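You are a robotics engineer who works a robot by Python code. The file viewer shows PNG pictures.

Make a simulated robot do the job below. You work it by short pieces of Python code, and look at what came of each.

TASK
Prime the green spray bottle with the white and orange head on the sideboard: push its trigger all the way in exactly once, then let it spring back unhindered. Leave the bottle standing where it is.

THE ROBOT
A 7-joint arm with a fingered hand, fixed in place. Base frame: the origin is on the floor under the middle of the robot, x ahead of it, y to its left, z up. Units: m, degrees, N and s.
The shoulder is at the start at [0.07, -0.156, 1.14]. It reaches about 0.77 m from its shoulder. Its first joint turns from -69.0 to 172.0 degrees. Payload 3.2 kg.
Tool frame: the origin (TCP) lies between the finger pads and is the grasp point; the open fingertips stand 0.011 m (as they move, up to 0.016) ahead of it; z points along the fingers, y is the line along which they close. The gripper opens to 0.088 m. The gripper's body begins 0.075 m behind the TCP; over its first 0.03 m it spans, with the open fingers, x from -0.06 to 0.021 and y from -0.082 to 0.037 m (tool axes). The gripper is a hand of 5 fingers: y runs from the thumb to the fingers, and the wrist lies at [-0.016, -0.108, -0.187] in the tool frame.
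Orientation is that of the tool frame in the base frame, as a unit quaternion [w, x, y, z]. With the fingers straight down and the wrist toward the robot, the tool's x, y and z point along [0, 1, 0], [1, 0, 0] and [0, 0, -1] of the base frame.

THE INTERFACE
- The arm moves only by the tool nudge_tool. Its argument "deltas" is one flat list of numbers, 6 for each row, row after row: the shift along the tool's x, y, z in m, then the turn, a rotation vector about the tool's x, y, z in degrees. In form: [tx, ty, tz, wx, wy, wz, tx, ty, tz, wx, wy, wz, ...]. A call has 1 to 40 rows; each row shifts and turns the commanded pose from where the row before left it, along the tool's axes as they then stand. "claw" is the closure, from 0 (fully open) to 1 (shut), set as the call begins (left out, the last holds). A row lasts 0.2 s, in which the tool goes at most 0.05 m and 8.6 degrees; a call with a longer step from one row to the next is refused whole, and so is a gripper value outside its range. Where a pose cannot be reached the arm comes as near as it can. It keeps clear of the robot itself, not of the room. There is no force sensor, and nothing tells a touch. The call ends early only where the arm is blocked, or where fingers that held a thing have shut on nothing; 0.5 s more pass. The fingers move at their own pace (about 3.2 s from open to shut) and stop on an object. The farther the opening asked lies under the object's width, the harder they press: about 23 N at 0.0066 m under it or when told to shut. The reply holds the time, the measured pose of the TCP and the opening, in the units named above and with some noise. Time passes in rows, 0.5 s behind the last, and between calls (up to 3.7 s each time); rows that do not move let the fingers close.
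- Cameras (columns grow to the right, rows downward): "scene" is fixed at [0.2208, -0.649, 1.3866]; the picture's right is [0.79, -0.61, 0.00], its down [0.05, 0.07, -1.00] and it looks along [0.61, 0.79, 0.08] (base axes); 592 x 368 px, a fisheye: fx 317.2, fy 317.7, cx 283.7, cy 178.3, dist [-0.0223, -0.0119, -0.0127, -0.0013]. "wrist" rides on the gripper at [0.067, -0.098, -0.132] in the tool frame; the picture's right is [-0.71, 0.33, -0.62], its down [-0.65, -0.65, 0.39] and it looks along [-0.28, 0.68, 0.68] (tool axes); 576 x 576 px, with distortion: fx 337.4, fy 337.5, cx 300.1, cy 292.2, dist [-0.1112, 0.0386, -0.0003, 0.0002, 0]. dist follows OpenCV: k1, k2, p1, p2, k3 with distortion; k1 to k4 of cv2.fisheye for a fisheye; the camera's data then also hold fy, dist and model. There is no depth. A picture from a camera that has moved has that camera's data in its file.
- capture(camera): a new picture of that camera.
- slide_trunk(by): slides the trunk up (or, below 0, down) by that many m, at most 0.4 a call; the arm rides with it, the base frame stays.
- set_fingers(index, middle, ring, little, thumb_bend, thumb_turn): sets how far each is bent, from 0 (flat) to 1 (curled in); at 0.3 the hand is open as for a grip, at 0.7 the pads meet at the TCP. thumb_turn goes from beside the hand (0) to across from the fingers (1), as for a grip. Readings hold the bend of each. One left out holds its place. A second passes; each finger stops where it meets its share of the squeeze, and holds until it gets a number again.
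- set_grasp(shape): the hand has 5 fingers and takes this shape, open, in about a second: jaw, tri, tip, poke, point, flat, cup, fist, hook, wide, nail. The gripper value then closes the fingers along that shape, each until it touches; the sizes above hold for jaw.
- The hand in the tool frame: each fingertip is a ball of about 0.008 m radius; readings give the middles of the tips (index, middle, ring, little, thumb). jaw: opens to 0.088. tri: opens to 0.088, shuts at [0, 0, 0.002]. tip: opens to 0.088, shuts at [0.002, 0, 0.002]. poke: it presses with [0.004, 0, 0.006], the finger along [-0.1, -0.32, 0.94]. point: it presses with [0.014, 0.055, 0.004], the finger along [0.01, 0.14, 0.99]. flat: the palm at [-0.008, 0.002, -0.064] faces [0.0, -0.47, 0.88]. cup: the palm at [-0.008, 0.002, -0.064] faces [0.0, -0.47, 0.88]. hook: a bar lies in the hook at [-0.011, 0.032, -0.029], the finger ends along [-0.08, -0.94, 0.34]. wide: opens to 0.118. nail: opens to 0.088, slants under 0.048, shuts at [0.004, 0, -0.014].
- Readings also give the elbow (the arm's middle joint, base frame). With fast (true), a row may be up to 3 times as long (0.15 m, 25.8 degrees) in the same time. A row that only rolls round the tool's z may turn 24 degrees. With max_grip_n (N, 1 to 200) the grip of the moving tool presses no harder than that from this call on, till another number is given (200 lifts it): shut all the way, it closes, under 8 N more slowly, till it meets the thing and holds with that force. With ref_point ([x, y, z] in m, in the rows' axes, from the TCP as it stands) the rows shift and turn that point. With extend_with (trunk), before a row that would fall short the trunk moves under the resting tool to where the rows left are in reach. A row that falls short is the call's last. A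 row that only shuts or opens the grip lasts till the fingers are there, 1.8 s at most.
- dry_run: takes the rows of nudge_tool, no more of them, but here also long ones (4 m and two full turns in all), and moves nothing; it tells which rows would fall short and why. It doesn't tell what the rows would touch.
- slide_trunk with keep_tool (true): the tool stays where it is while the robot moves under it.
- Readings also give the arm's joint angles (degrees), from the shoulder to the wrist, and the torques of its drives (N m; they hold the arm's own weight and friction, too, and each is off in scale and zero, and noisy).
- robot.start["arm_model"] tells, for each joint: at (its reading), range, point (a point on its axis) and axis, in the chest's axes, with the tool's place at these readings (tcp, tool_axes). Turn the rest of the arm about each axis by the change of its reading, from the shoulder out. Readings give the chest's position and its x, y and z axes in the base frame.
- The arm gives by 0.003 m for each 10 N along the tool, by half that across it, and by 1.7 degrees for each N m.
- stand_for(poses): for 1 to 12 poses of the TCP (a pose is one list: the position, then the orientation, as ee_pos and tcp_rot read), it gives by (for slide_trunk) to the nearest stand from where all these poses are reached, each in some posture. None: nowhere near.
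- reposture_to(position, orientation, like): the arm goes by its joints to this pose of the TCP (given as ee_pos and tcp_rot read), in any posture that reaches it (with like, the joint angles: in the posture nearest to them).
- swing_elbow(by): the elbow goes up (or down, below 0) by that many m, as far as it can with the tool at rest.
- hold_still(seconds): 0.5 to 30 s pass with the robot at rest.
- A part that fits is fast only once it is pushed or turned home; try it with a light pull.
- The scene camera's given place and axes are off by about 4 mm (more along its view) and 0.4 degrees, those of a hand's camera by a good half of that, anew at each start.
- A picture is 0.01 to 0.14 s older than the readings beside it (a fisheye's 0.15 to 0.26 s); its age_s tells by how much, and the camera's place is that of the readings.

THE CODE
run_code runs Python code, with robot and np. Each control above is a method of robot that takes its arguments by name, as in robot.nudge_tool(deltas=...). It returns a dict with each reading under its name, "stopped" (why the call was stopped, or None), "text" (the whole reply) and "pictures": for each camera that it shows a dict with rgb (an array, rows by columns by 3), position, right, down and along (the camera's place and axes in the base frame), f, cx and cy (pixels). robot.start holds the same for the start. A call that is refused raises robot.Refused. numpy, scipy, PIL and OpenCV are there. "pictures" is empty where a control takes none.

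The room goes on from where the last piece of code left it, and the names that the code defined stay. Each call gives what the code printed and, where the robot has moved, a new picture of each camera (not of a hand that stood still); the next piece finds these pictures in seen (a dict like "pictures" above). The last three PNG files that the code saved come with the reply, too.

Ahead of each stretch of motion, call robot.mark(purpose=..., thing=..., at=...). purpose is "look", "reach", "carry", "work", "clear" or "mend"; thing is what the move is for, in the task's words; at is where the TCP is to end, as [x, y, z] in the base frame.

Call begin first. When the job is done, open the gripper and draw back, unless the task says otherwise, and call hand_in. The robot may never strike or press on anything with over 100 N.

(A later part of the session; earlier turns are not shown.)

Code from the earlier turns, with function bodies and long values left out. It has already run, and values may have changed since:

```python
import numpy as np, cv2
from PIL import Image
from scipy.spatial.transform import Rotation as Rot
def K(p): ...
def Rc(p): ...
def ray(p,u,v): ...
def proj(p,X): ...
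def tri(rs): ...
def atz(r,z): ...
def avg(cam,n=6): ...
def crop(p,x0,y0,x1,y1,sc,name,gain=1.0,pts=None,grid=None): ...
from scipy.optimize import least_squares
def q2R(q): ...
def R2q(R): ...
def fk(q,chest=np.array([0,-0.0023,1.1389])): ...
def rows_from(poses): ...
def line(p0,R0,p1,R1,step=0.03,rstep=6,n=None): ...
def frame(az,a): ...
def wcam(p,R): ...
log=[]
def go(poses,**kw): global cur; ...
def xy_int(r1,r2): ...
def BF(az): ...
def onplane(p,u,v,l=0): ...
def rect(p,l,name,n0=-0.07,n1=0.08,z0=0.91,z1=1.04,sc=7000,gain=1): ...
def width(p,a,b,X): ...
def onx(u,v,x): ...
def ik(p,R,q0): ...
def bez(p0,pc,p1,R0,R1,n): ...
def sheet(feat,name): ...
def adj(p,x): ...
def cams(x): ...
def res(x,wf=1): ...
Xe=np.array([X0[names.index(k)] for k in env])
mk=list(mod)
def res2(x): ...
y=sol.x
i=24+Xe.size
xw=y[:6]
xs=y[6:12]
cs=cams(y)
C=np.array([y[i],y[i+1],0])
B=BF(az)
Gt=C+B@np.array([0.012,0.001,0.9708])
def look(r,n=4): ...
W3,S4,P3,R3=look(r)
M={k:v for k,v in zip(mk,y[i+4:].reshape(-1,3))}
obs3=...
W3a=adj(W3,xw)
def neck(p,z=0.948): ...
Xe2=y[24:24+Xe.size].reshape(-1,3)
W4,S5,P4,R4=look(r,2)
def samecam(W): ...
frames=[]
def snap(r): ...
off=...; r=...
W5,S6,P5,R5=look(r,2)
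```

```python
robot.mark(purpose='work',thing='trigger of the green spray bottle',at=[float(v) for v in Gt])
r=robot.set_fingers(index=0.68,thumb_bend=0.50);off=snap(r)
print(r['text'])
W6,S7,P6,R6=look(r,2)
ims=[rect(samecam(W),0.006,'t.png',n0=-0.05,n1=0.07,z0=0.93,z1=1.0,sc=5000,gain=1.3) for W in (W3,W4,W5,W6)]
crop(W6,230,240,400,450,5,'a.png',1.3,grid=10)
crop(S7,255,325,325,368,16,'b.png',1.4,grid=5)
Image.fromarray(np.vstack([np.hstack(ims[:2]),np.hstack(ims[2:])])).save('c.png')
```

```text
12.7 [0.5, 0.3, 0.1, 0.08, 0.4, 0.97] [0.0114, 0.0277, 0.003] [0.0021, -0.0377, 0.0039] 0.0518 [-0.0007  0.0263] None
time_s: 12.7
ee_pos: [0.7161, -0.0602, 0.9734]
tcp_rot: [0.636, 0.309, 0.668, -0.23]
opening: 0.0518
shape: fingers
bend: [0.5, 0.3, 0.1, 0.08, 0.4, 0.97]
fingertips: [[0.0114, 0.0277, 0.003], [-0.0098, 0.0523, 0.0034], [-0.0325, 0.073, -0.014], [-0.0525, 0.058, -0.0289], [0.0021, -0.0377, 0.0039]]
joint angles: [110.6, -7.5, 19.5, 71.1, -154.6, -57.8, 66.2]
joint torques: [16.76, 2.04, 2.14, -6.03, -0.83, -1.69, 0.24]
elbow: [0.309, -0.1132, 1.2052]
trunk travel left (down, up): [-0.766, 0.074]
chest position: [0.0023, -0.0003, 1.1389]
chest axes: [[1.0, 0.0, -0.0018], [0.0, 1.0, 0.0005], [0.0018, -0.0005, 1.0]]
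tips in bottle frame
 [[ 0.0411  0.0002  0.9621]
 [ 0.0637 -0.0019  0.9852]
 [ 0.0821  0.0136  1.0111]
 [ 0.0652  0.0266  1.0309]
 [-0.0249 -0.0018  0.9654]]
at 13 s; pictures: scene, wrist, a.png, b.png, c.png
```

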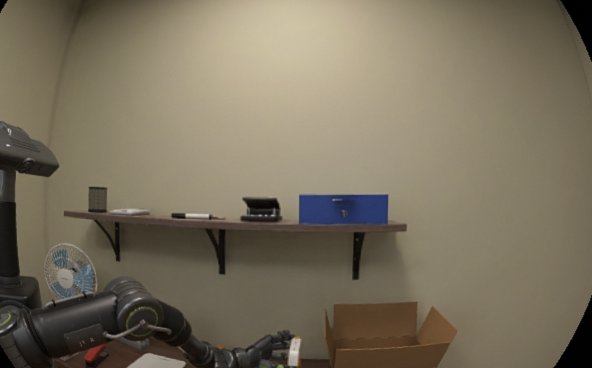

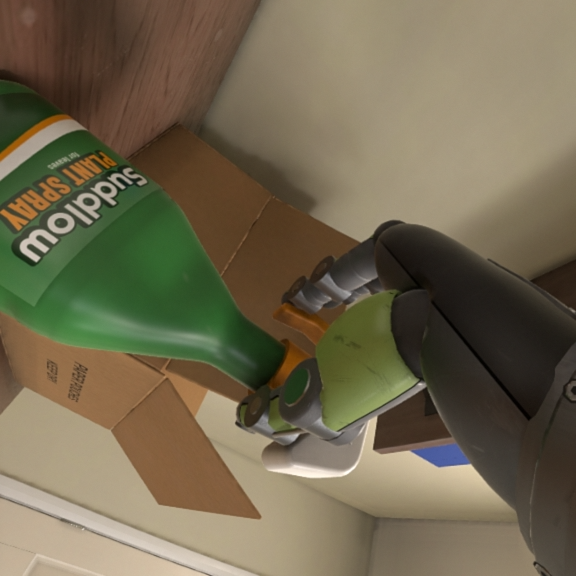

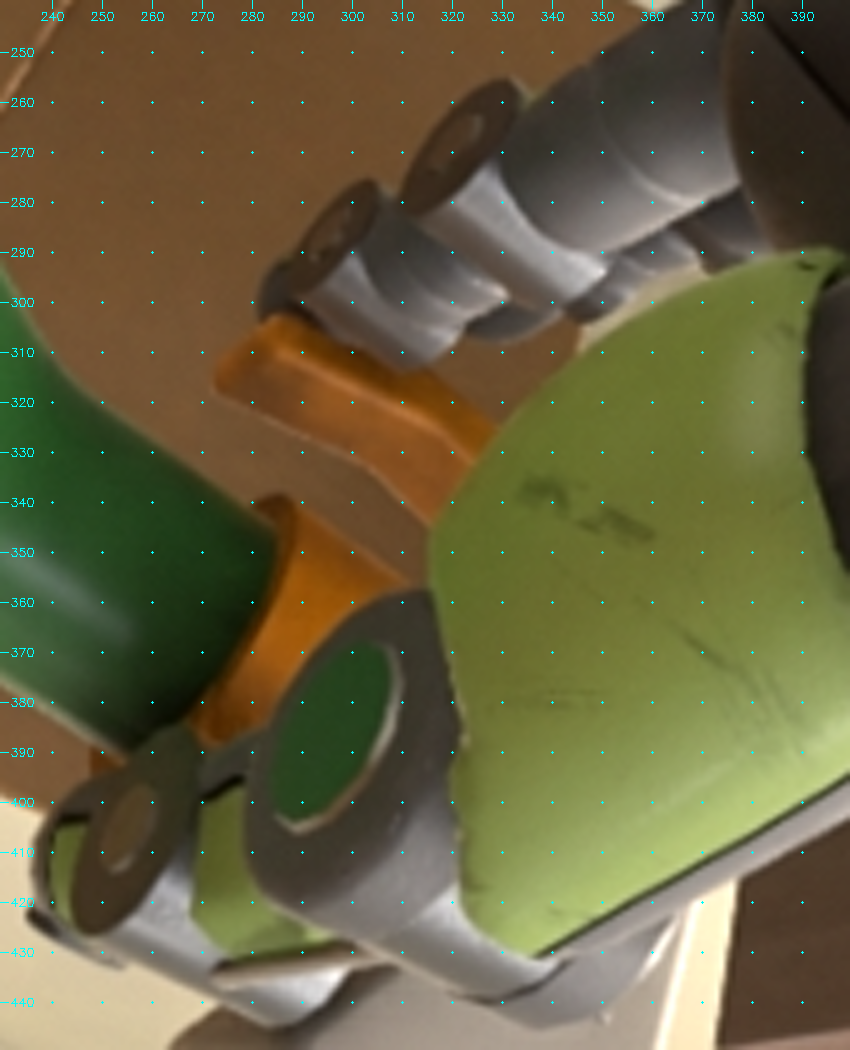

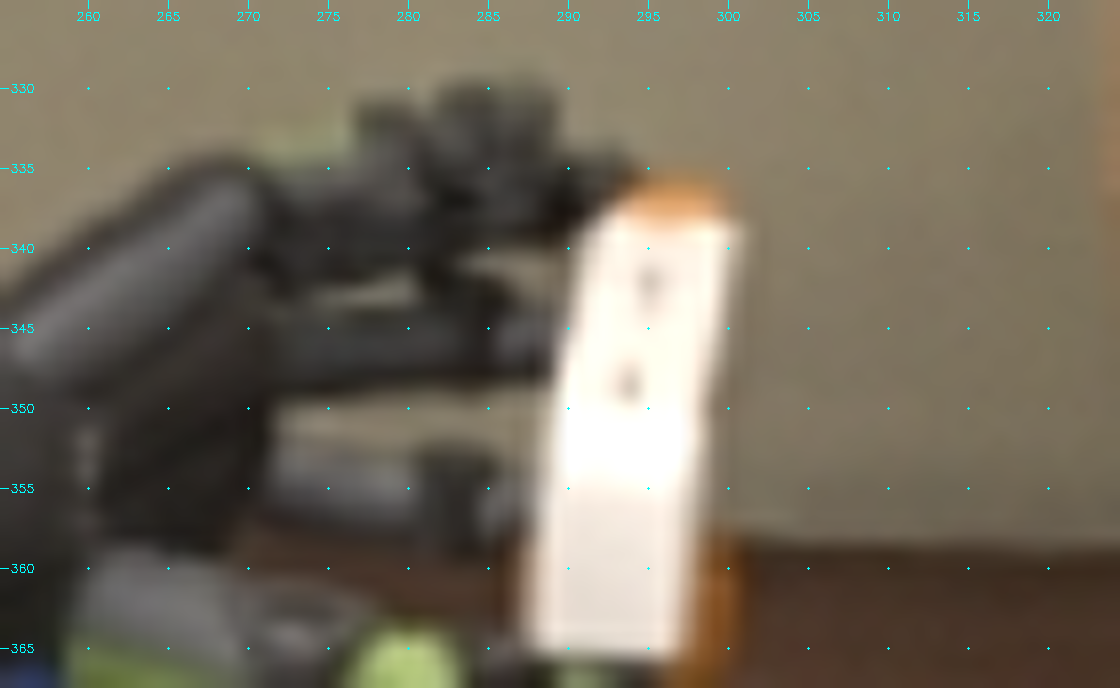

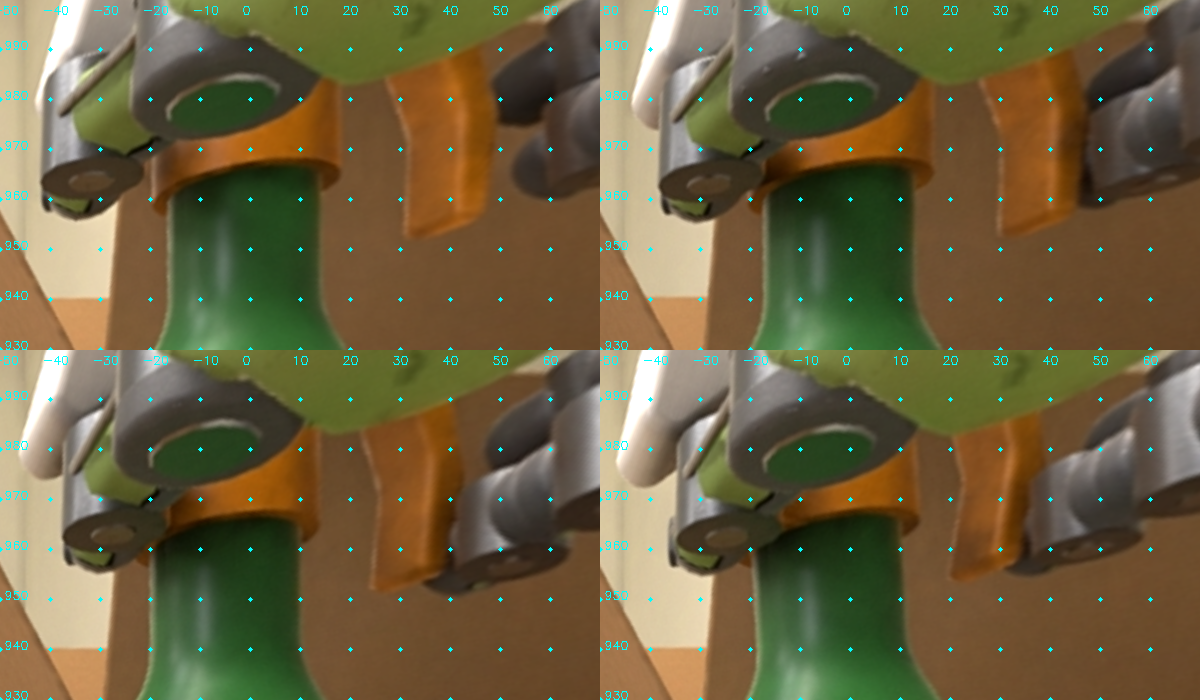

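```python
def gray(W): return cv2.cvtColor(np.clip(W['rgb'],0,255).astype(np.uint8),cv2.COLOR_RGB2GRAY)
# corrected camera for the grasp pose
Wg=dict(W3a);Wg['position']=W3a['position']+B@np.array([-0.0006,-0.0015,-0.0007])
def rectmap(p,l,n0=-0.05,n1=0.05,z0=0.81,z1=0.90,sc=4000):
    ns=np.arange(n0,n1,1/sc);zs=np.arange(z1,z0,-1/sc)
    N,Z=np.meshgrid(ns,zs);L=l*np.sqrt(np.clip(1-(N/0.05)**2,0,1));X=C+np.stack([N,L,Z],-1).reshape(-1,3)@B.T
    uv=proj(p,X).reshape(*N.shape,2).astype(np.float32)
    return cv2.remap(gray(p),uv[...,0],uv[...,1],cv2.INTER_CUBIC),uv
a,uva=rectmap(Wg,0.027);b,uvb=rectmap(cs['W2'],0.027)
mask=np.zeros_like(a);mask[50:260,90:300]=255
pa=cv2.goodFeaturesToTrack(a,80,0.05,10,mask=mask)
pb,st,er=cv2.calcOpticalFlowPyrLK(a,b,pa,None,winSize=(31,31),maxLevel=2)
def lk(uv,p): return cv2.remap(uv,p[:,:,0],p[:,:,1],cv2.INTER_LINEAR)[:,0]
ua=lk(uva,pa);ub=lk(uvb,pb)
LP=[];LU=[]
for u1,u2 in zip(ua,ub):
    X,e=tri([ray(Wg,*u1),ray(cs['W2'],*u2)])
    if e[0]<0.0006: LP.append(B.T@(X-C));LU.append(u1)
LP=np.array(LP);LU=np.array(LU,np.float32);print(len(ua),len(LP));print(LP[np.argsort(LP[:,0])][::4])
Image.fromarray(np.hstack([a,b])).save('a.png')
W7=avg('wrist',3);S8=avg('scene',3)
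ims=[rect(samecam(W),0.006,'b.png',n0=-0.05,n1=0.07,z0=0.93,z1=1.0,sc=5000,gain=1.3) for W in (W6,W7)]
Image.fromarray(np.hstack(ims)).save('b.png')
print(robot.capture(camera='wrist').keys())
```

```text
62 50
[[-0.0271  0.0223  0.8598]
 [-0.0217  0.0241  0.8649]
 [-0.017   0.0253  0.8539]
 [-0.013   0.0255  0.8494]
 [-0.0081  0.0264  0.8526]
 [-0.0048  0.0266  0.8581]
 [ 0.0002  0.0267  0.8628]
 [ 0.0043  0.0268  0.8679]
 [ 0.0077  0.0267  0.8467]
 [ 0.0106  0.0265  0.844 ]
 [ 0.0139  0.0262  0.8581]
 [ 0.019   0.0256  0.8648]
 [ 0.0227  0.0247  0.866 ]]
dict_keys(['stopped', 'text', 'taken', 'pictures'])
at 13 s; pictures: a.png, b.png
```

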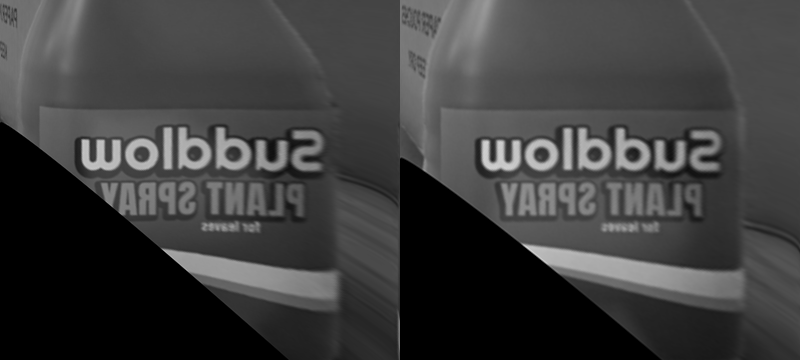

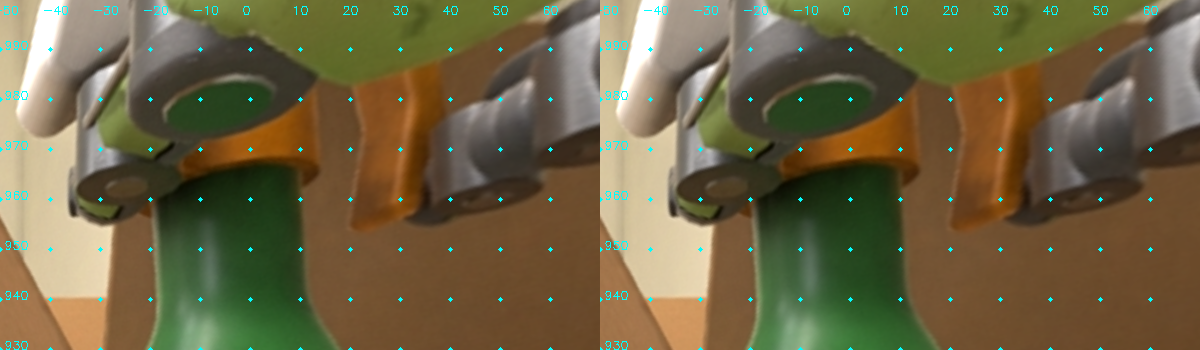

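```python
def edgepts(p,z,Rb=np.eye(3),tb=np.zeros(3)):
    ctr=C+B@(Rb@(np.array([0,0,z])-O)+O+tb)
    o=np.array(p['position']);d=(ctr-o)[:2];d/=np.linalg.norm(d);t=np.array([-d[1],d[0],0])
    ss=np.linspace(-0.022,0.022,441)
    uv=proj(p,ctr+ss[:,None]*t).astype(np.float32)
    c=cv2.remap(np.asarray(p['rgb'],np.float32),uv[None,:,0],uv[None,:,1],cv2.INTER_LINEAR)[0]
    g=c[:,0]-c[:,1]*0.5;e=[]
    for a,b in ((60,115),(380,325)):
        th=(g[a]+g[b])/2;idx=np.arange(b,a,1 if a>b else -1);e.append(uv[idx[np.argmax(g[idx]>th)]])
    return e
O=np.array([0,0,0.966])
def headshift(S):
    def c(S):
        im=np.asarray(S['rgb'],float);b=im[...,2];out=[]
        for v0,v1 in ((340,344),(360,364)):
            row=b[v0:v1,280:312].mean(0);mx=np.sort(row)[-4:].mean();w=np.clip((row-0.5*mx)/(0.4*mx),0,1);out.append((w*np.arange(280,312)).sum()/w.sum())
        return np.array(out)
    return c(S)-c(S4)
Sa=adj(S4,xs);HP=np.array([[0.025,0,1.024],[-0.038,0,0.99]]);HU=proj(Sa,C+HP@B.T)[:,0]
def pose(W,S=None,cam=None):
    c=dict(cam or Wg);c['rgb']=W['rgb']
    p1,st,er=cv2.calcOpticalFlowPyrLK(gray(W3),gray(W),LU[:,None],None,winSize=(21,21),maxLevel=3)
    p1=p1[:,0];m=st[:,0]>0
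    def T(x,X): return C+((X-O)@Rot.from_rotvec(np.radians(x[3:6])).as_matrix().T+O+x[:3]*0.001)@B.T
    x=np.zeros(6)
    for it in range(2):
        E=[ray(c,*e) for z in (0.940,0.944,0.948,0.952) for e in edgepts(c,z,Rot.from_rotvec(np.radians(x[3:6])).as_matrix(),x[:3]*0.001)]
        def f(x):
            o=list(((proj(c,T(x,LP[m]))-p1[m])/0.6).ravel())
            A=T(x,np.array([[0,0,0.9],[0,0,1.0]]));ax=(A[1]-A[0])*10
            for oo,d in E:
                nn=np.cross(ax,d);o.append((abs((oo-A[0])@nn)/np.linalg.norm(nn)-0.013)/0.0003)
            if S is not None: o+=list((proj(Sa,T(x,HP))[:,0]-HU-headshift(S))/0.15)
            return np.array(o)
        x=least_squares(f,x,loss='soft_l1').x
    return x,(lambda X:T(x,np.atleast_2d(X))),c
for W,S in ((W3,S4),(W4,S5),(W5,S6),(W6,S7),(W7,S8)):
    print(pose(W)[0].round(1),pose(W,S)[0].round(1),headshift(S))
```

```text
[-0.1  0.7  0.3 -0.3 -0.  -0. ] [ 0.2  0.1  0.1 -0.1 -0.   0.1] [0. 0.]
[-0.5 -0.5  0.8 -0.3 -0.2  0.1] [-0.4 -0.7  0.7 -0.2 -0.2  0. ] [0.3186 0.1958]
[-3.6  0.1  0.3 -0.4 -0.1 -1.2] [-3.4 -0.5  0.1 -0.2 -0.  -1.2] [ 0.2538 -0.303 ]
[-2.8 -1.2  1.3  0.1 -2.7 -0.1] [-2.3 -2.3  1.   0.5 -2.7  0.1] [1.0848 0.8995]
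[-2.8 -1.2  1.3  0.1 -2.8 -0.1] [-2.3 -2.3  1.   0.5 -2.7  0.1] [1.0748 0.9024]
at 13 s; pictures: none, as the robot has not moved
```

```python
def show(Ws,name='c.png'):
    ims=[]
    for W in Ws:
        c=dict(Wg);c['rgb']=W['rgb'];ims.append(rect(c,0.004,name,n0=-0.05,n1=0.07,z0=0.93,z1=1.0,sc=5000,gain=1.3))
    if len(ims)%2: ims.append(ims[0]*0)
    Image.fromarray(np.vstack([np.hstack(ims[k:k+2]) for k in range(0,len(ims),2)])).save(name)
scs=[]
def snap(r):
    W=avg('wrist',2);S=avg('scene',2);frames.append(W);scs.append(S);log.append(r)
    x=pose(W,S)[0]
    print(r['time_s'],r['bend'],r['fingertips'][0],r['fingertips'][1],r['fingertips'][4],r['opening'],x.round(1),r['stopped'])
    return x
r=robot.hold_still(seconds=0.5);x_=snap(r)
crop(frames[-1],230,240,400,450,5,'a.png',1.3,grid=10)
show([W7,frames[-1]])
```

```text
13.2 [0.51, 0.3, 0.1, 0.08, 0.4, 0.97] [0.0114, 0.0277, 0.003] [-0.0098, 0.0523, 0.0034] [0.0026, -0.039, 0.0026] 0.0518 [-2.6 -1.8  1.1  0.4 -2.7  0.1] None
at 13 s; pictures: scene, wrist, a.png, c.png
```

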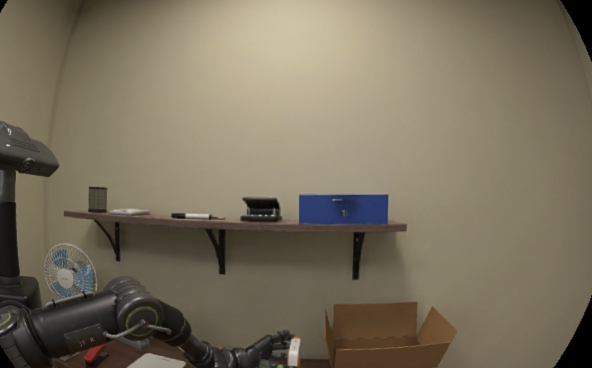

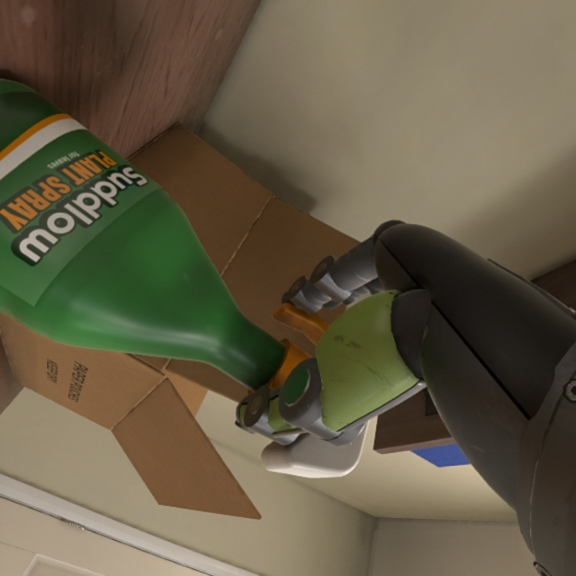

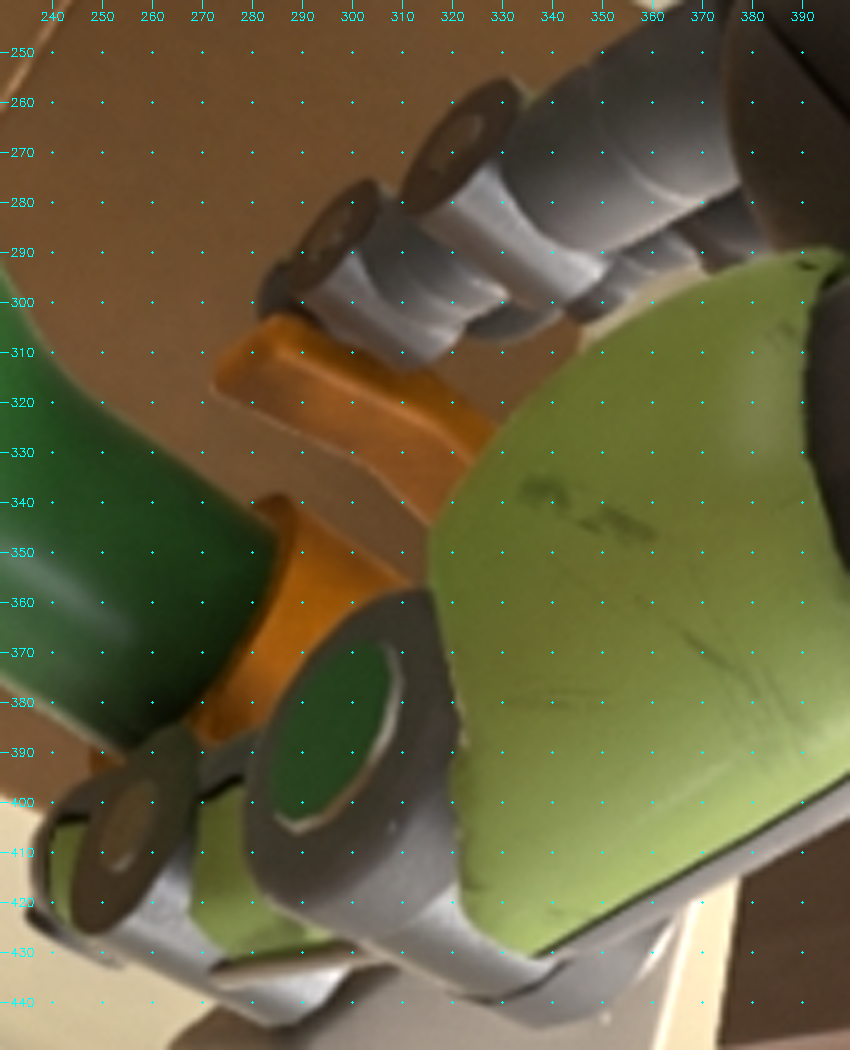

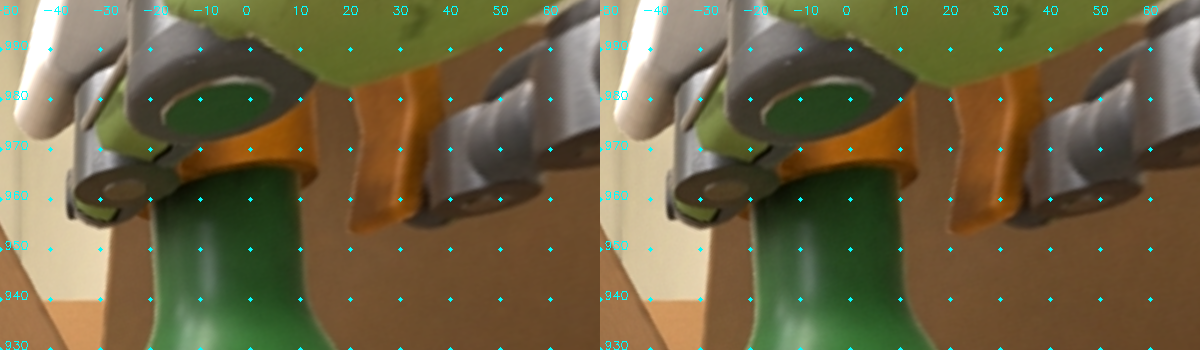

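```python
r=robot.set_fingers(index=0.68,thumb_bend=0.50);x_=snap(r)
crop(frames[-1],230,240,400,450,5,'a.png',1.3,grid=10)
crop(scs[-1],255,325,325,368,16,'b.png',1.4,grid=5)
show(frames[-2:])
```

```text
14.1 [0.53, 0.3, 0.1, 0.08, 0.42, 0.97] [0.0102, 0.0261, 0.0029] [-0.0098, 0.0523, 0.0034] [0.003, -0.0408, 0.0032] 0.0519 [-4.1 -1.6  0.8  0.4 -3.3  0.3] None
at 14 s; pictures: scene, wrist, a.png, b.png, c.png
```

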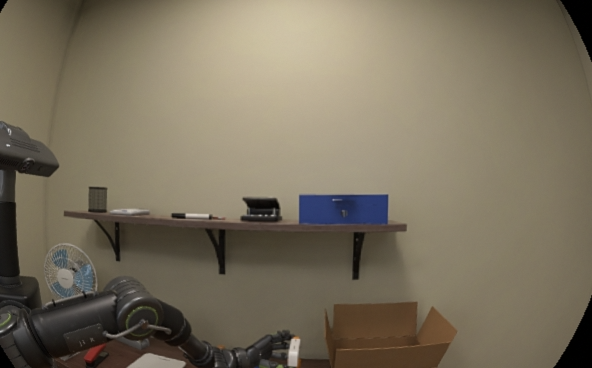

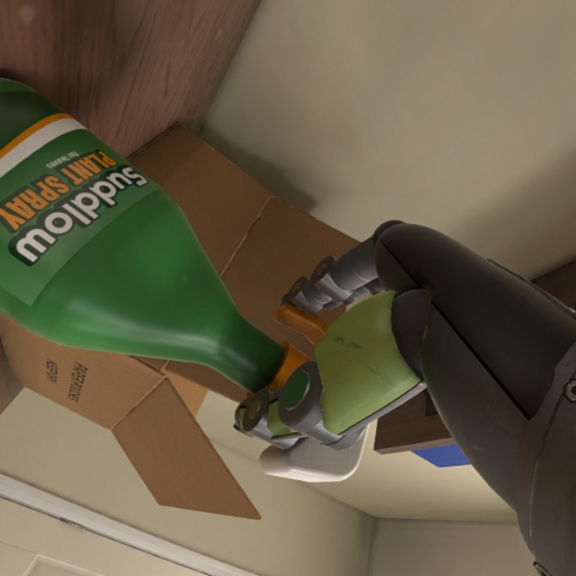

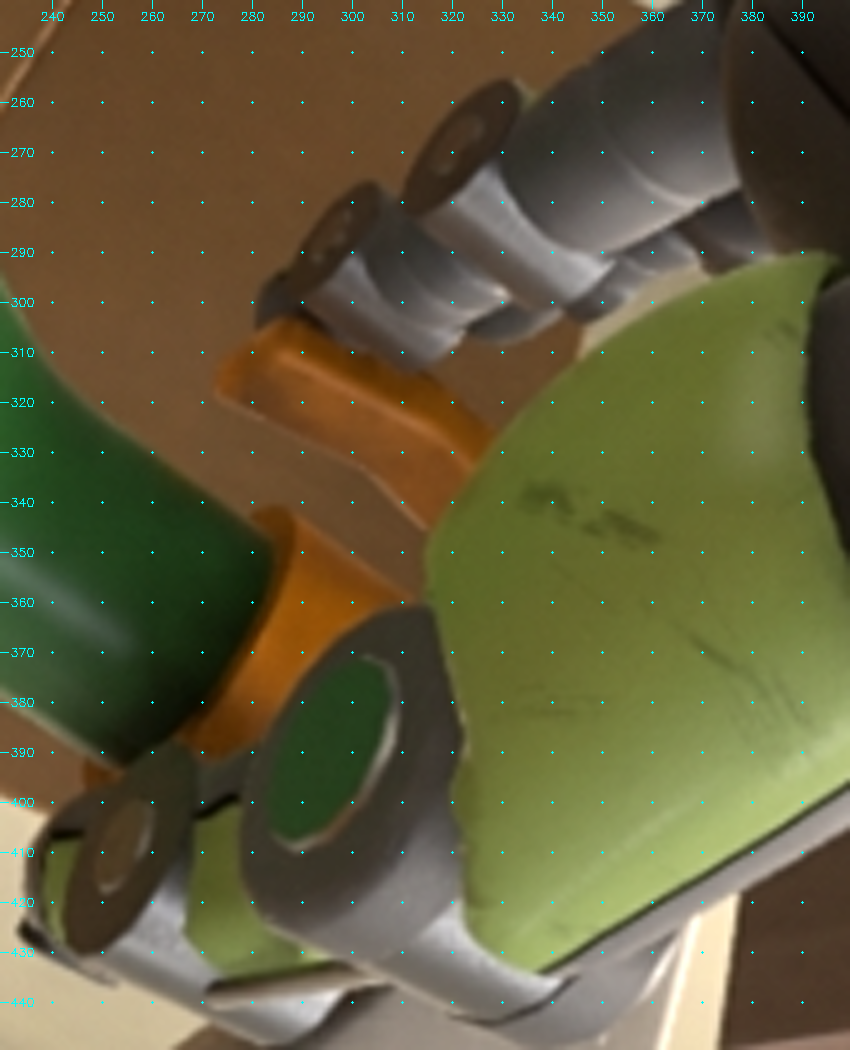

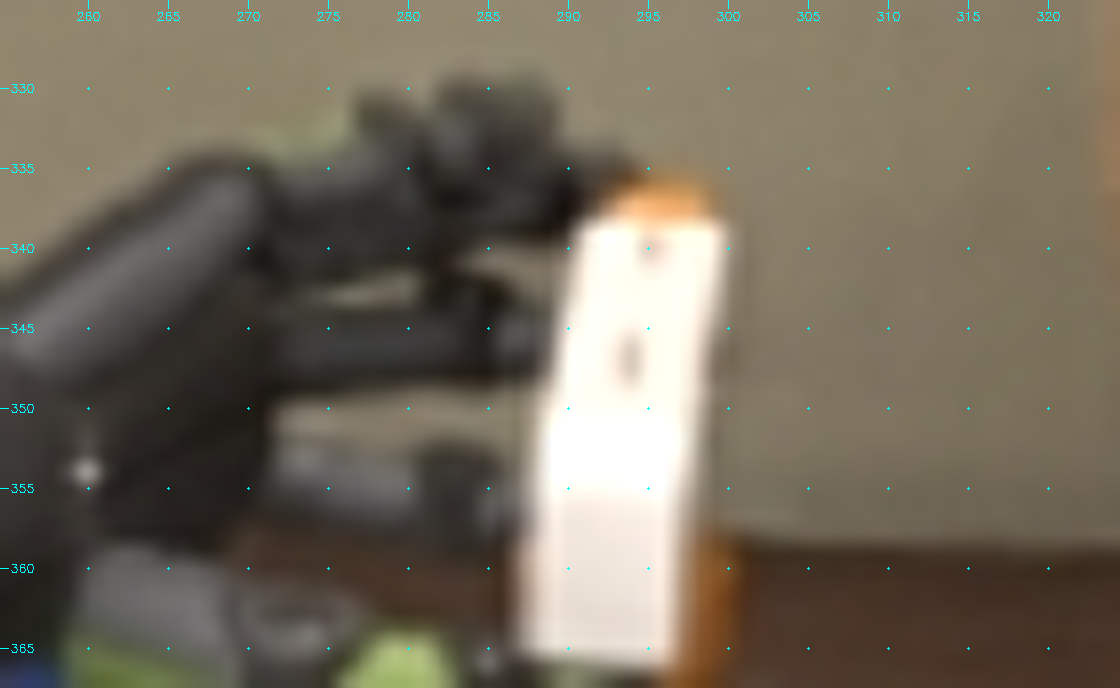

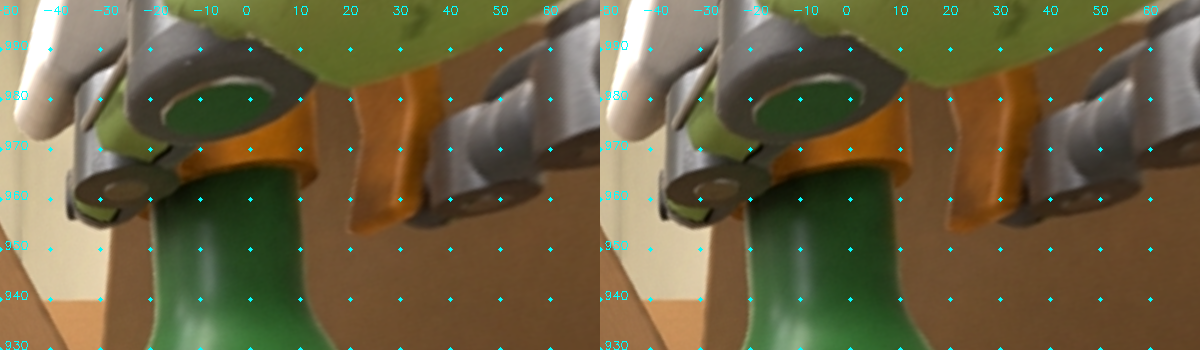

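```python
def trig(W,S,cam=None,dbg=False):
    x,T,c=pose(W,S,cam)
    # silhouette edge: rear right edge of the lower trigger part, plane l=-0.0062
    out=[]
    for z in np.arange(0.958,0.9721,0.001):
        ns=np.linspace(0.016,0.046,301)
        uv=proj(c,T(np.c_[ns,np.full_like(ns,-0.0062),np.full_like(ns,z)])).astype(np.float32)
        col=cv2.remap(np.asarray(W['rgb'],np.float32),uv[None,:,0],uv[None,:,1],cv2.INTER_CUBIC)[0]
        g=col[:,0];d=g[10:]-g[:-10];out.append((z,ns[np.argmax(d)+5]))
    out=np.array(out);k=np.polyfit(out[:,0]-0.96,out[:,1],1)
    if dbg: print(out.T)
    return round(k[1]*1000,1),round(np.degrees(np.arctan(k[0])),1),round(np.std(out[:,1]-np.polyval(k,out[:,0]-0.96))*1000,2)
seq=[(W3,S4),(W4,S5),(W5,S6),(W6,S7),(frames[-2],scs[-2]),(frames[-1],scs[-1])]
for W,S in seq: print(trig(W,S))
def brect(W,S,l=0.0062,n0=-0.05,n1=0.07,z0=0.93,z1=1.0,sc=5000,cam=None):
    x,T,c=pose(W,S,cam)
    ns=np.arange(n0,n1,1/sc);zs=np.arange(z1,z0,-1/sc);N,Z=np.meshgrid(ns,zs)
    uv=proj(c,T(np.stack([N,np.full_like(N,l),Z],-1).reshape(-1,3))).reshape(*N.shape,2).astype(np.float32)
    im=cv2.remap(np.clip(np.asarray(W['rgb'],float)*1.4,0,255).astype(np.uint8),uv[...,0],uv[...,1],cv2.INTER_CUBIC)
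    for n in np.arange(n0,n1,0.01):
        cv2.putText(im,'%d'%round(n*1000),(int((n-n0)*sc)-8,14),0,0.4,(0,255,255),1)
        for z in np.arange(z0,z1,0.01): cv2.circle(im,(int((n-n0)*sc),int((z1-z)*sc)),1,(0,255,255),-1)
    return im
ims=[brect(*a) for a in seq]
Image.fromarray(np.vstack([np.hstack(ims[k:k+2]) for k in (0,2,4)])).save('a.png')
```

```text
(np.float64(22.0), np.float64(20.9), np.float64(5.93))
(np.float64(18.0), np.float64(55.5), np.float64(5.34))
(np.float64(18.9), np.float64(36.7), np.float64(4.84))
(np.float64(18.7), np.float64(48.2), np.float64(4.27))
(np.float64(18.5), np.float64(45.6), np.float64(4.96))
(np.float64(19.1), np.float64(24.9), np.float64(3.01))
at 14 s; pictures: a.png
```

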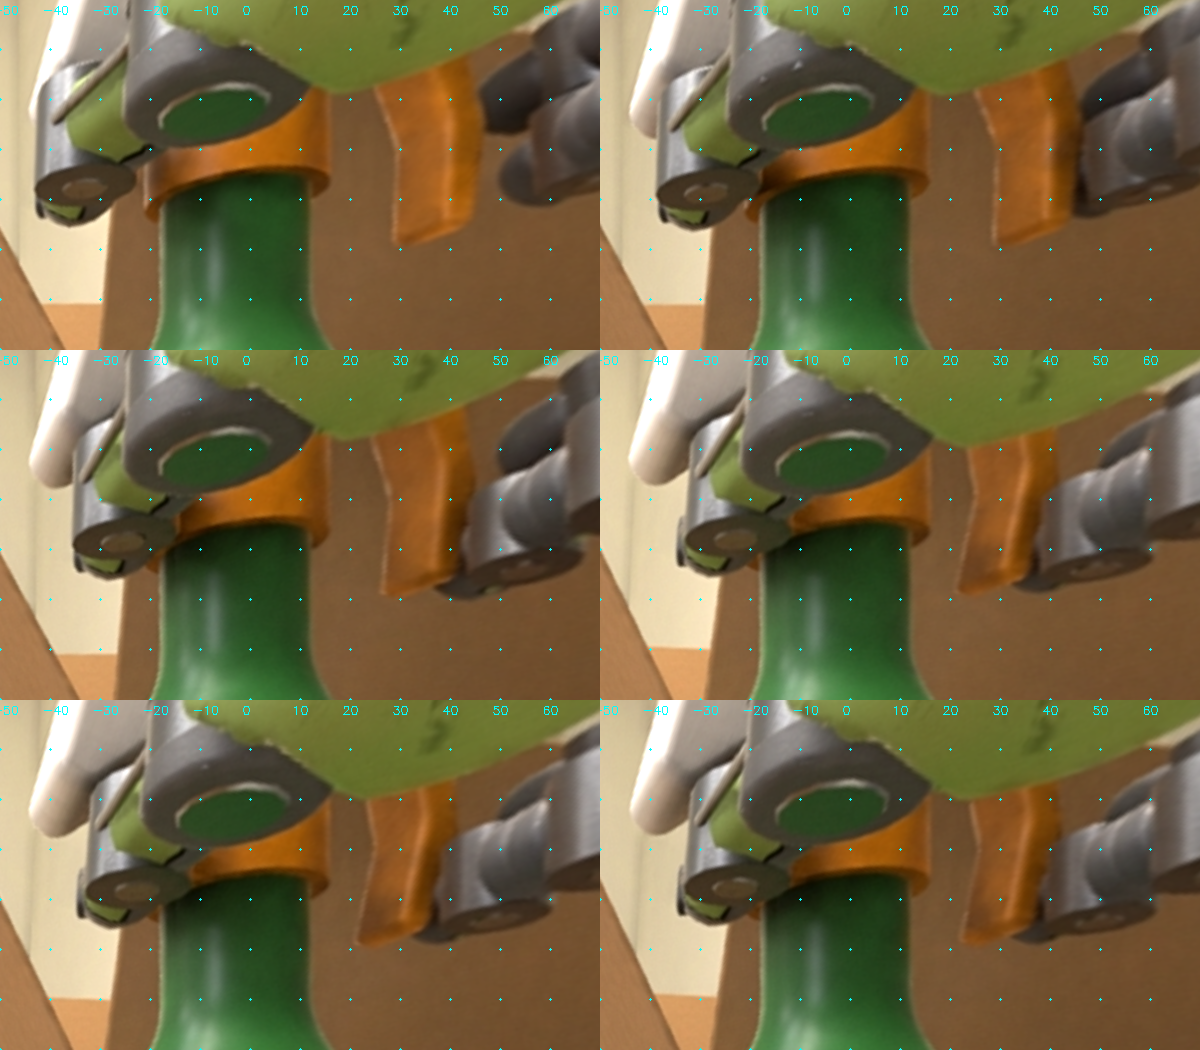

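```python
def trig(W,S,cam=None):
    # position of the trigger's rear silhouette near its tip, mm in the bottle frame
    im=brect(W,S,l=-0.0062,n0=0.0,n1=0.06,z0=0.956,z1=0.959,sc=10000,cam=cam).astype(float)[16:].mean(0)
    g=im[:,0];lv=np.percentile(g,90);k=np.argmax(g>lv-25)
    return k/10
r=robot.set_fingers(thumb_bend=0.56);x_=snap(r)
seq.append((frames[-1],scs[-1]))
print([trig(*a) for a in seq])
crop(frames[-1],230,240,400,450,5,'a.png',1.3,grid=10)
Image.fromarray(np.hstack([brect(*a) for a in seq[-2:]])).save('b.png')
```

```text
15.1 [0.53, 0.3, 0.1, 0.08, 0.38, 0.97] [0.0104, 0.026, 0.0033] [-0.0098, 0.0523, 0.0034] [0.0036, -0.037, 0.0039] 0.0499 [-1.4 -2.   1.   0.7 -3.1  1.4] None
[np.float64(21.1), np.float64(20.8), np.float64(20.9), np.float64(20.8), np.float64(20.7), np.float64(20.5), np.float64(20.4)]
at 15 s; pictures: scene, wrist, a.png, b.png
```

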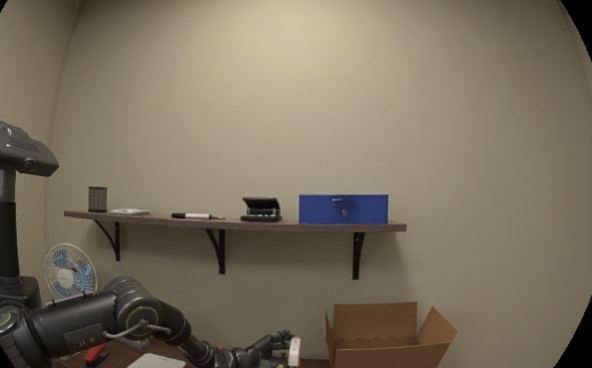

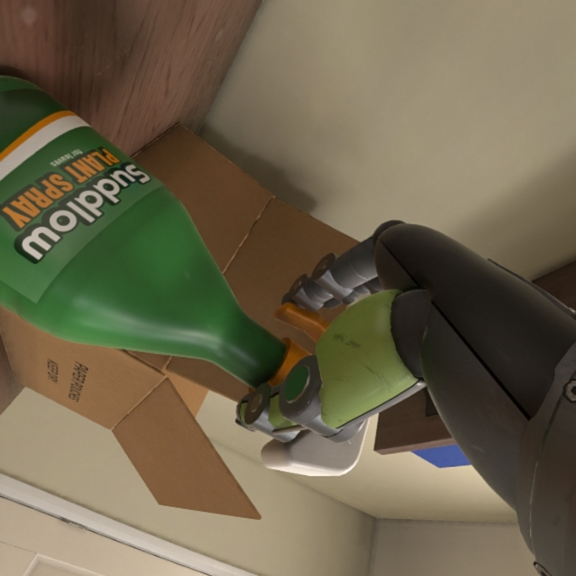

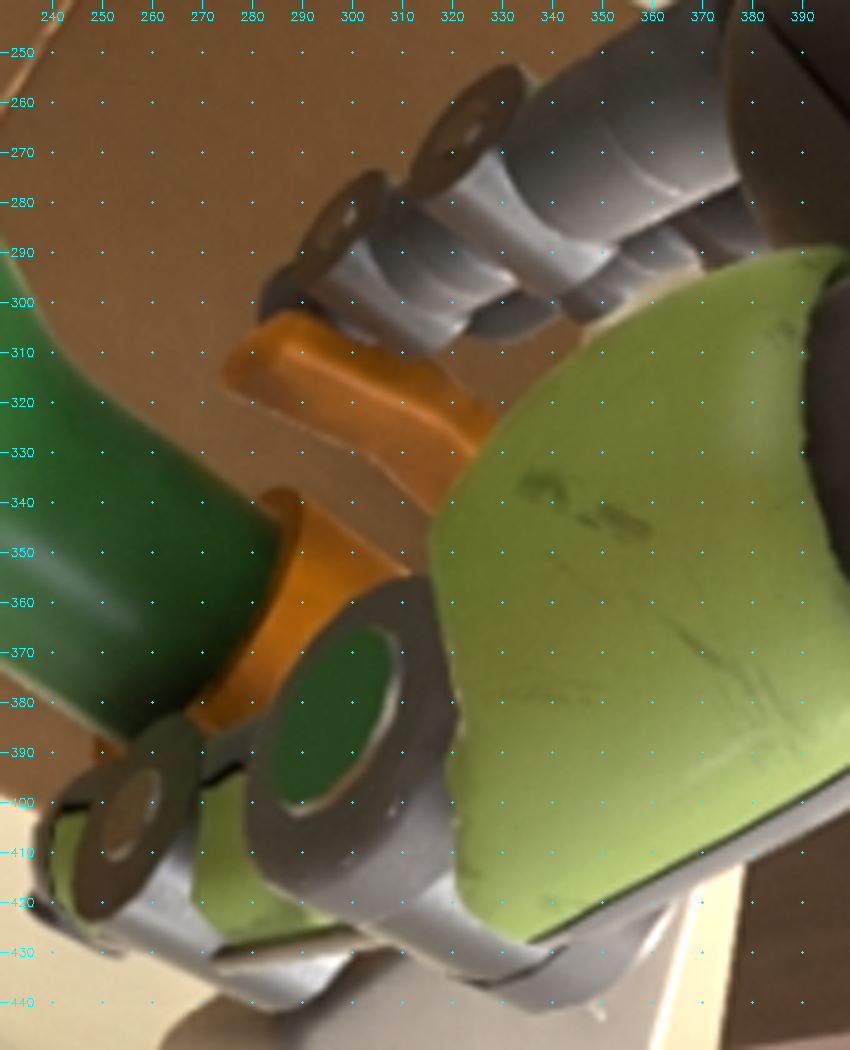

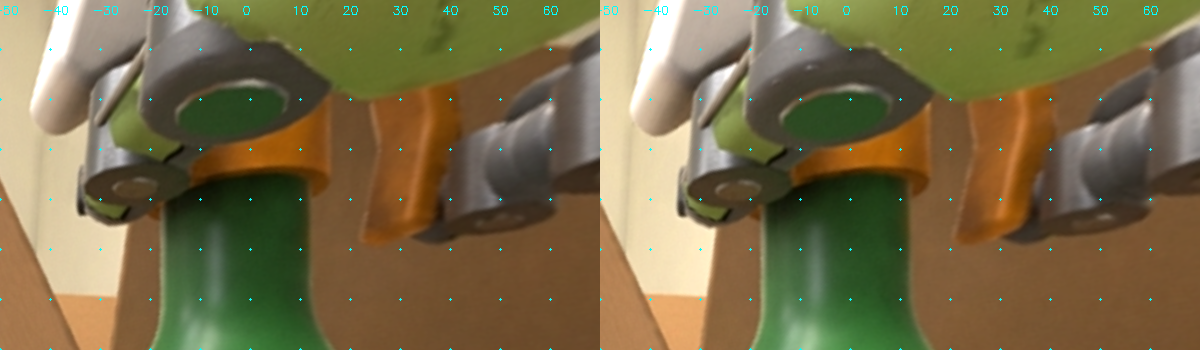

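```python
def trig(W,S,cam=None):
    x,T,c=pose(W,S,cam);out=[]
    for z in (0.957,0.958,0.959,0.960):
        ns=np.linspace(0.0245,0.048,236)
        uv=proj(c,T(np.c_[ns,np.full_like(ns,-0.0062),np.full_like(ns,z)])).astype(np.float32)
        g=cv2.remap(np.asarray(W['rgb'],np.float32),uv[None,:,0],uv[None,:,1],cv2.INTER_CUBIC)[0][:,0]
        out.append(ns[np.argmax(g>g[:10].mean()+18)])
    return float(round(np.mean(out)*1000,1))
r=robot.set_fingers(middle=0.60);x_=snap(r);seq.append((frames[-1],scs[-1]))
for k in range(3):
    y0=r['fingertips'][1][1]
    if np.abs(x_[:2]).max()>7 or np.abs(x_[3:]).max()>7: break
    r=robot.hold_still(seconds=0.5);x_=snap(r);seq.append((frames[-1],scs[-1]))
    if abs(r['fingertips'][1][1]-y0)<0.0005: break
print([trig(*a) for a in seq])
crop(frames[-1],230,240,400,450,5,'a.png',1.3,grid=10)
Image.fromarray(np.hstack([brect(*a) for a in (seq[6],seq[-1])])).save('b.png')
crop(scs[-1],255,325,325,368,16,'c.png',1.4,grid=5)
```

```text
16.9 [0.58, 0.51, 0.1, 0.08, 0.36, 0.97] [0.0089, 0.0231, 0.0032] [-0.01, 0.028, 0.0039] [0.0033, -0.0405, 0.0035] 0.0482 [-4.7 -1.   1.1  0.4 -4.6  1.7] None
17.6 [0.58, 0.51, 0.1, 0.08, 0.36, 0.97] [0.0099, 0.0219, 0.0034] [-0.0096, 0.0269, 0.0035] [0.0033, -0.0405, 0.0035] 0.0477 [-4.7 -1.1  1.4  0.4 -4.8  1.8] None
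18.1 [0.58, 0.51, 0.1, 0.08, 0.36, 0.97] [0.0099, 0.0219, 0.0034] [-0.0096, 0.0269, 0.0035] [0.0033, -0.0405, 0.0035] 0.0477 [-4.8 -1.1  1.4  0.5 -4.7  1.8] None
[38.8, 38.7, 30.6, 28.7, 28.5, 28.6, 28.1, 34.3, 24.5, 24.5]
at 18 s; pictures: scene, wrist, a.png, b.png, c.png
```

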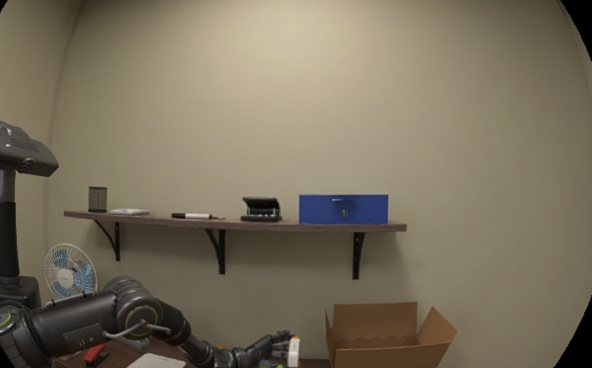

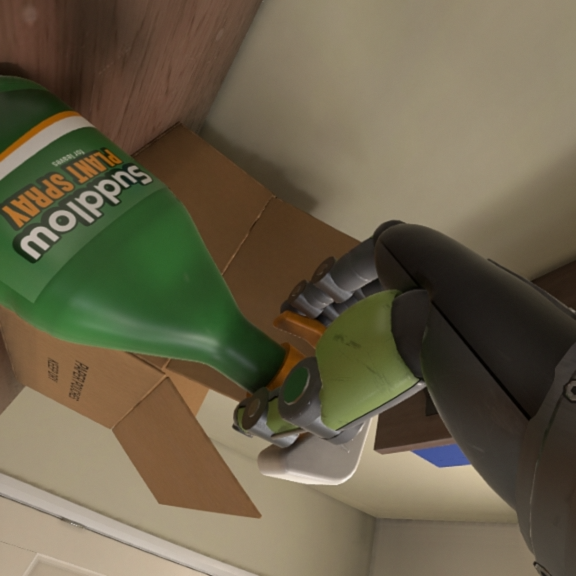

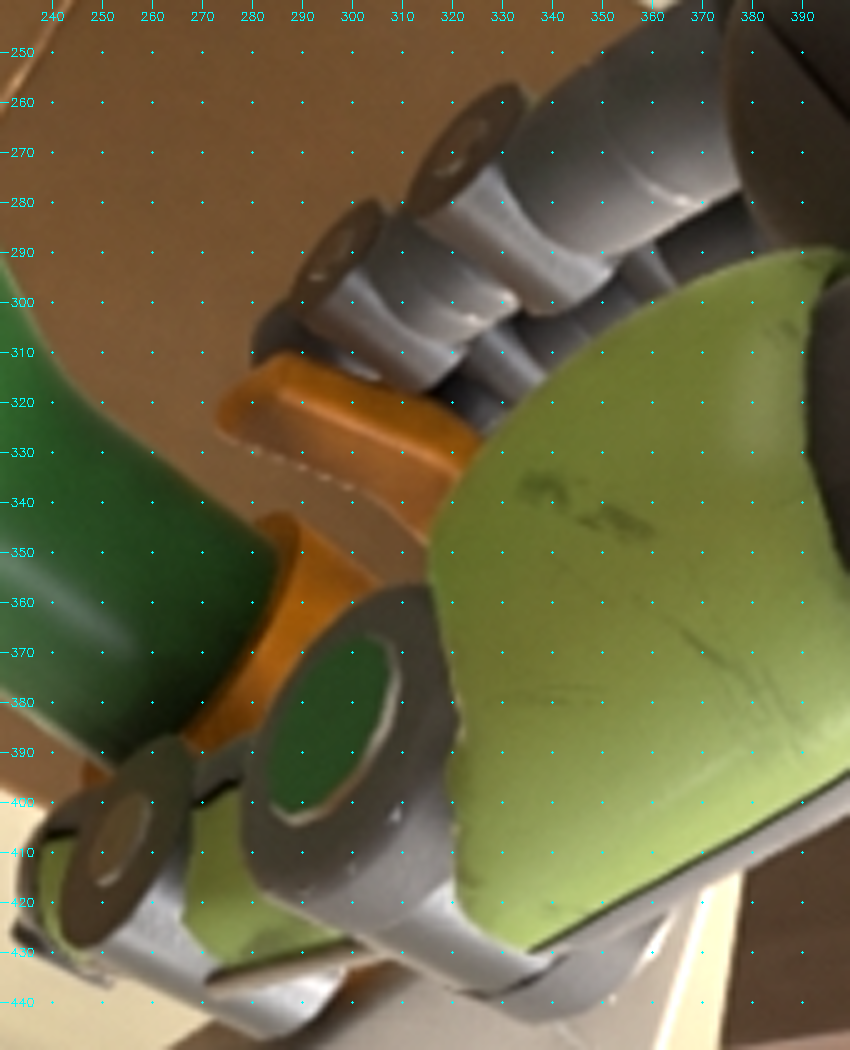

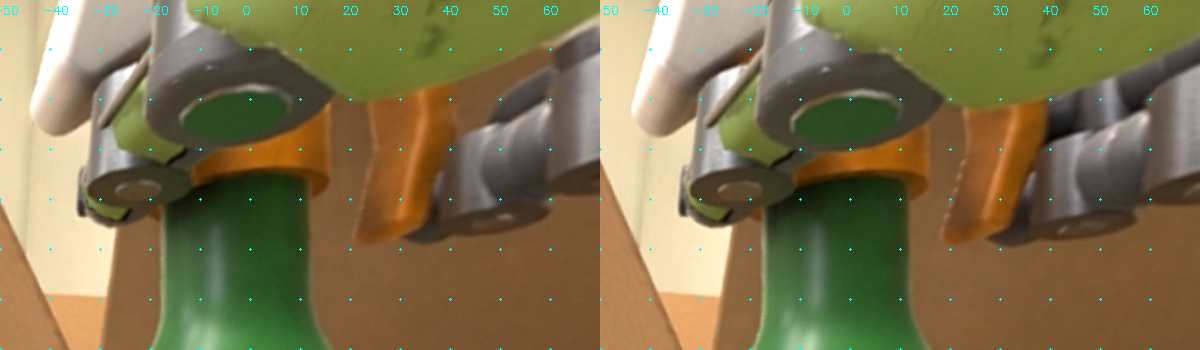

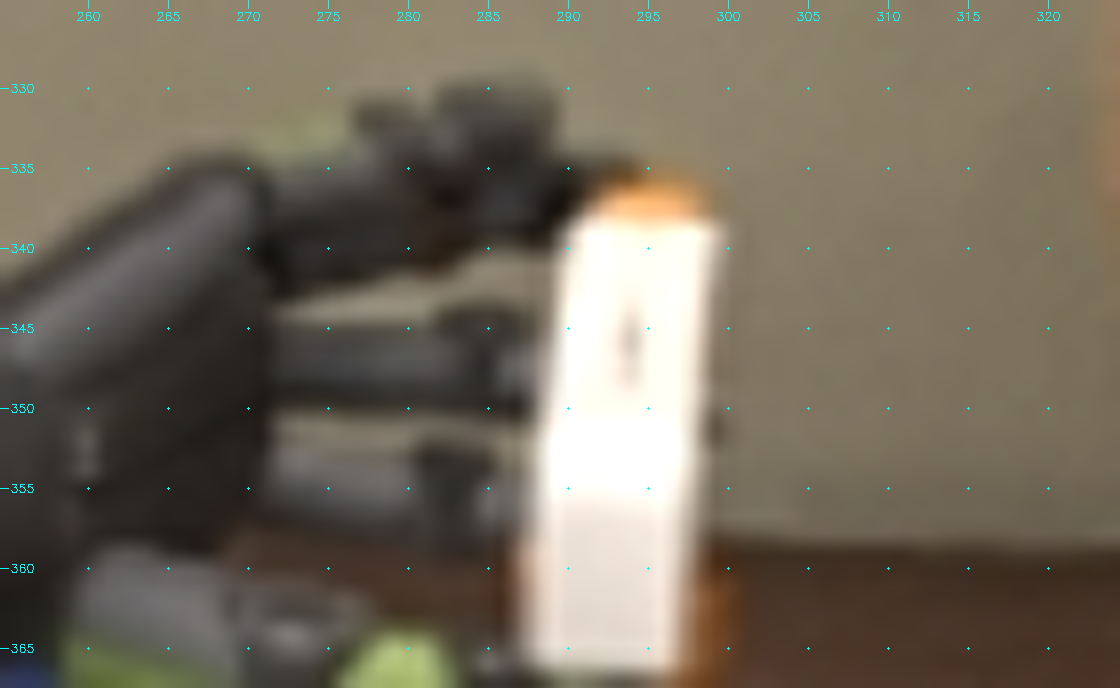

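```python
def step(**kw):
    global r,x_
    r=robot.set_fingers(**kw);x_=snap(r);seq.append((frames[-1],scs[-1]))
def views():
    crop(frames[-1],230,240,400,450,5,'a.png',1.3,grid=10)
    Image.fromarray(np.hstack([brect(*a) for a in seq[-2:]])).save('b.png')
    crop(scs[-1],255,325,325,368,16,'c.png',1.4,grid=5)
step(index=0.70,thumb_bend=0.66);views()
```

```text
19.1 [0.57, 0.53, 0.1, 0.08, 0.37, 0.96] [0.0115, 0.0206, 0.0026] [-0.009, 0.0244, 0.0035] [0.0026, -0.0444, 0.0033] 0.0504 [-8.  -0.6  0.7  0.2 -4.9  1.1] None
at 19 s; pictures: scene, wrist, a.png, b.png, c.png
```

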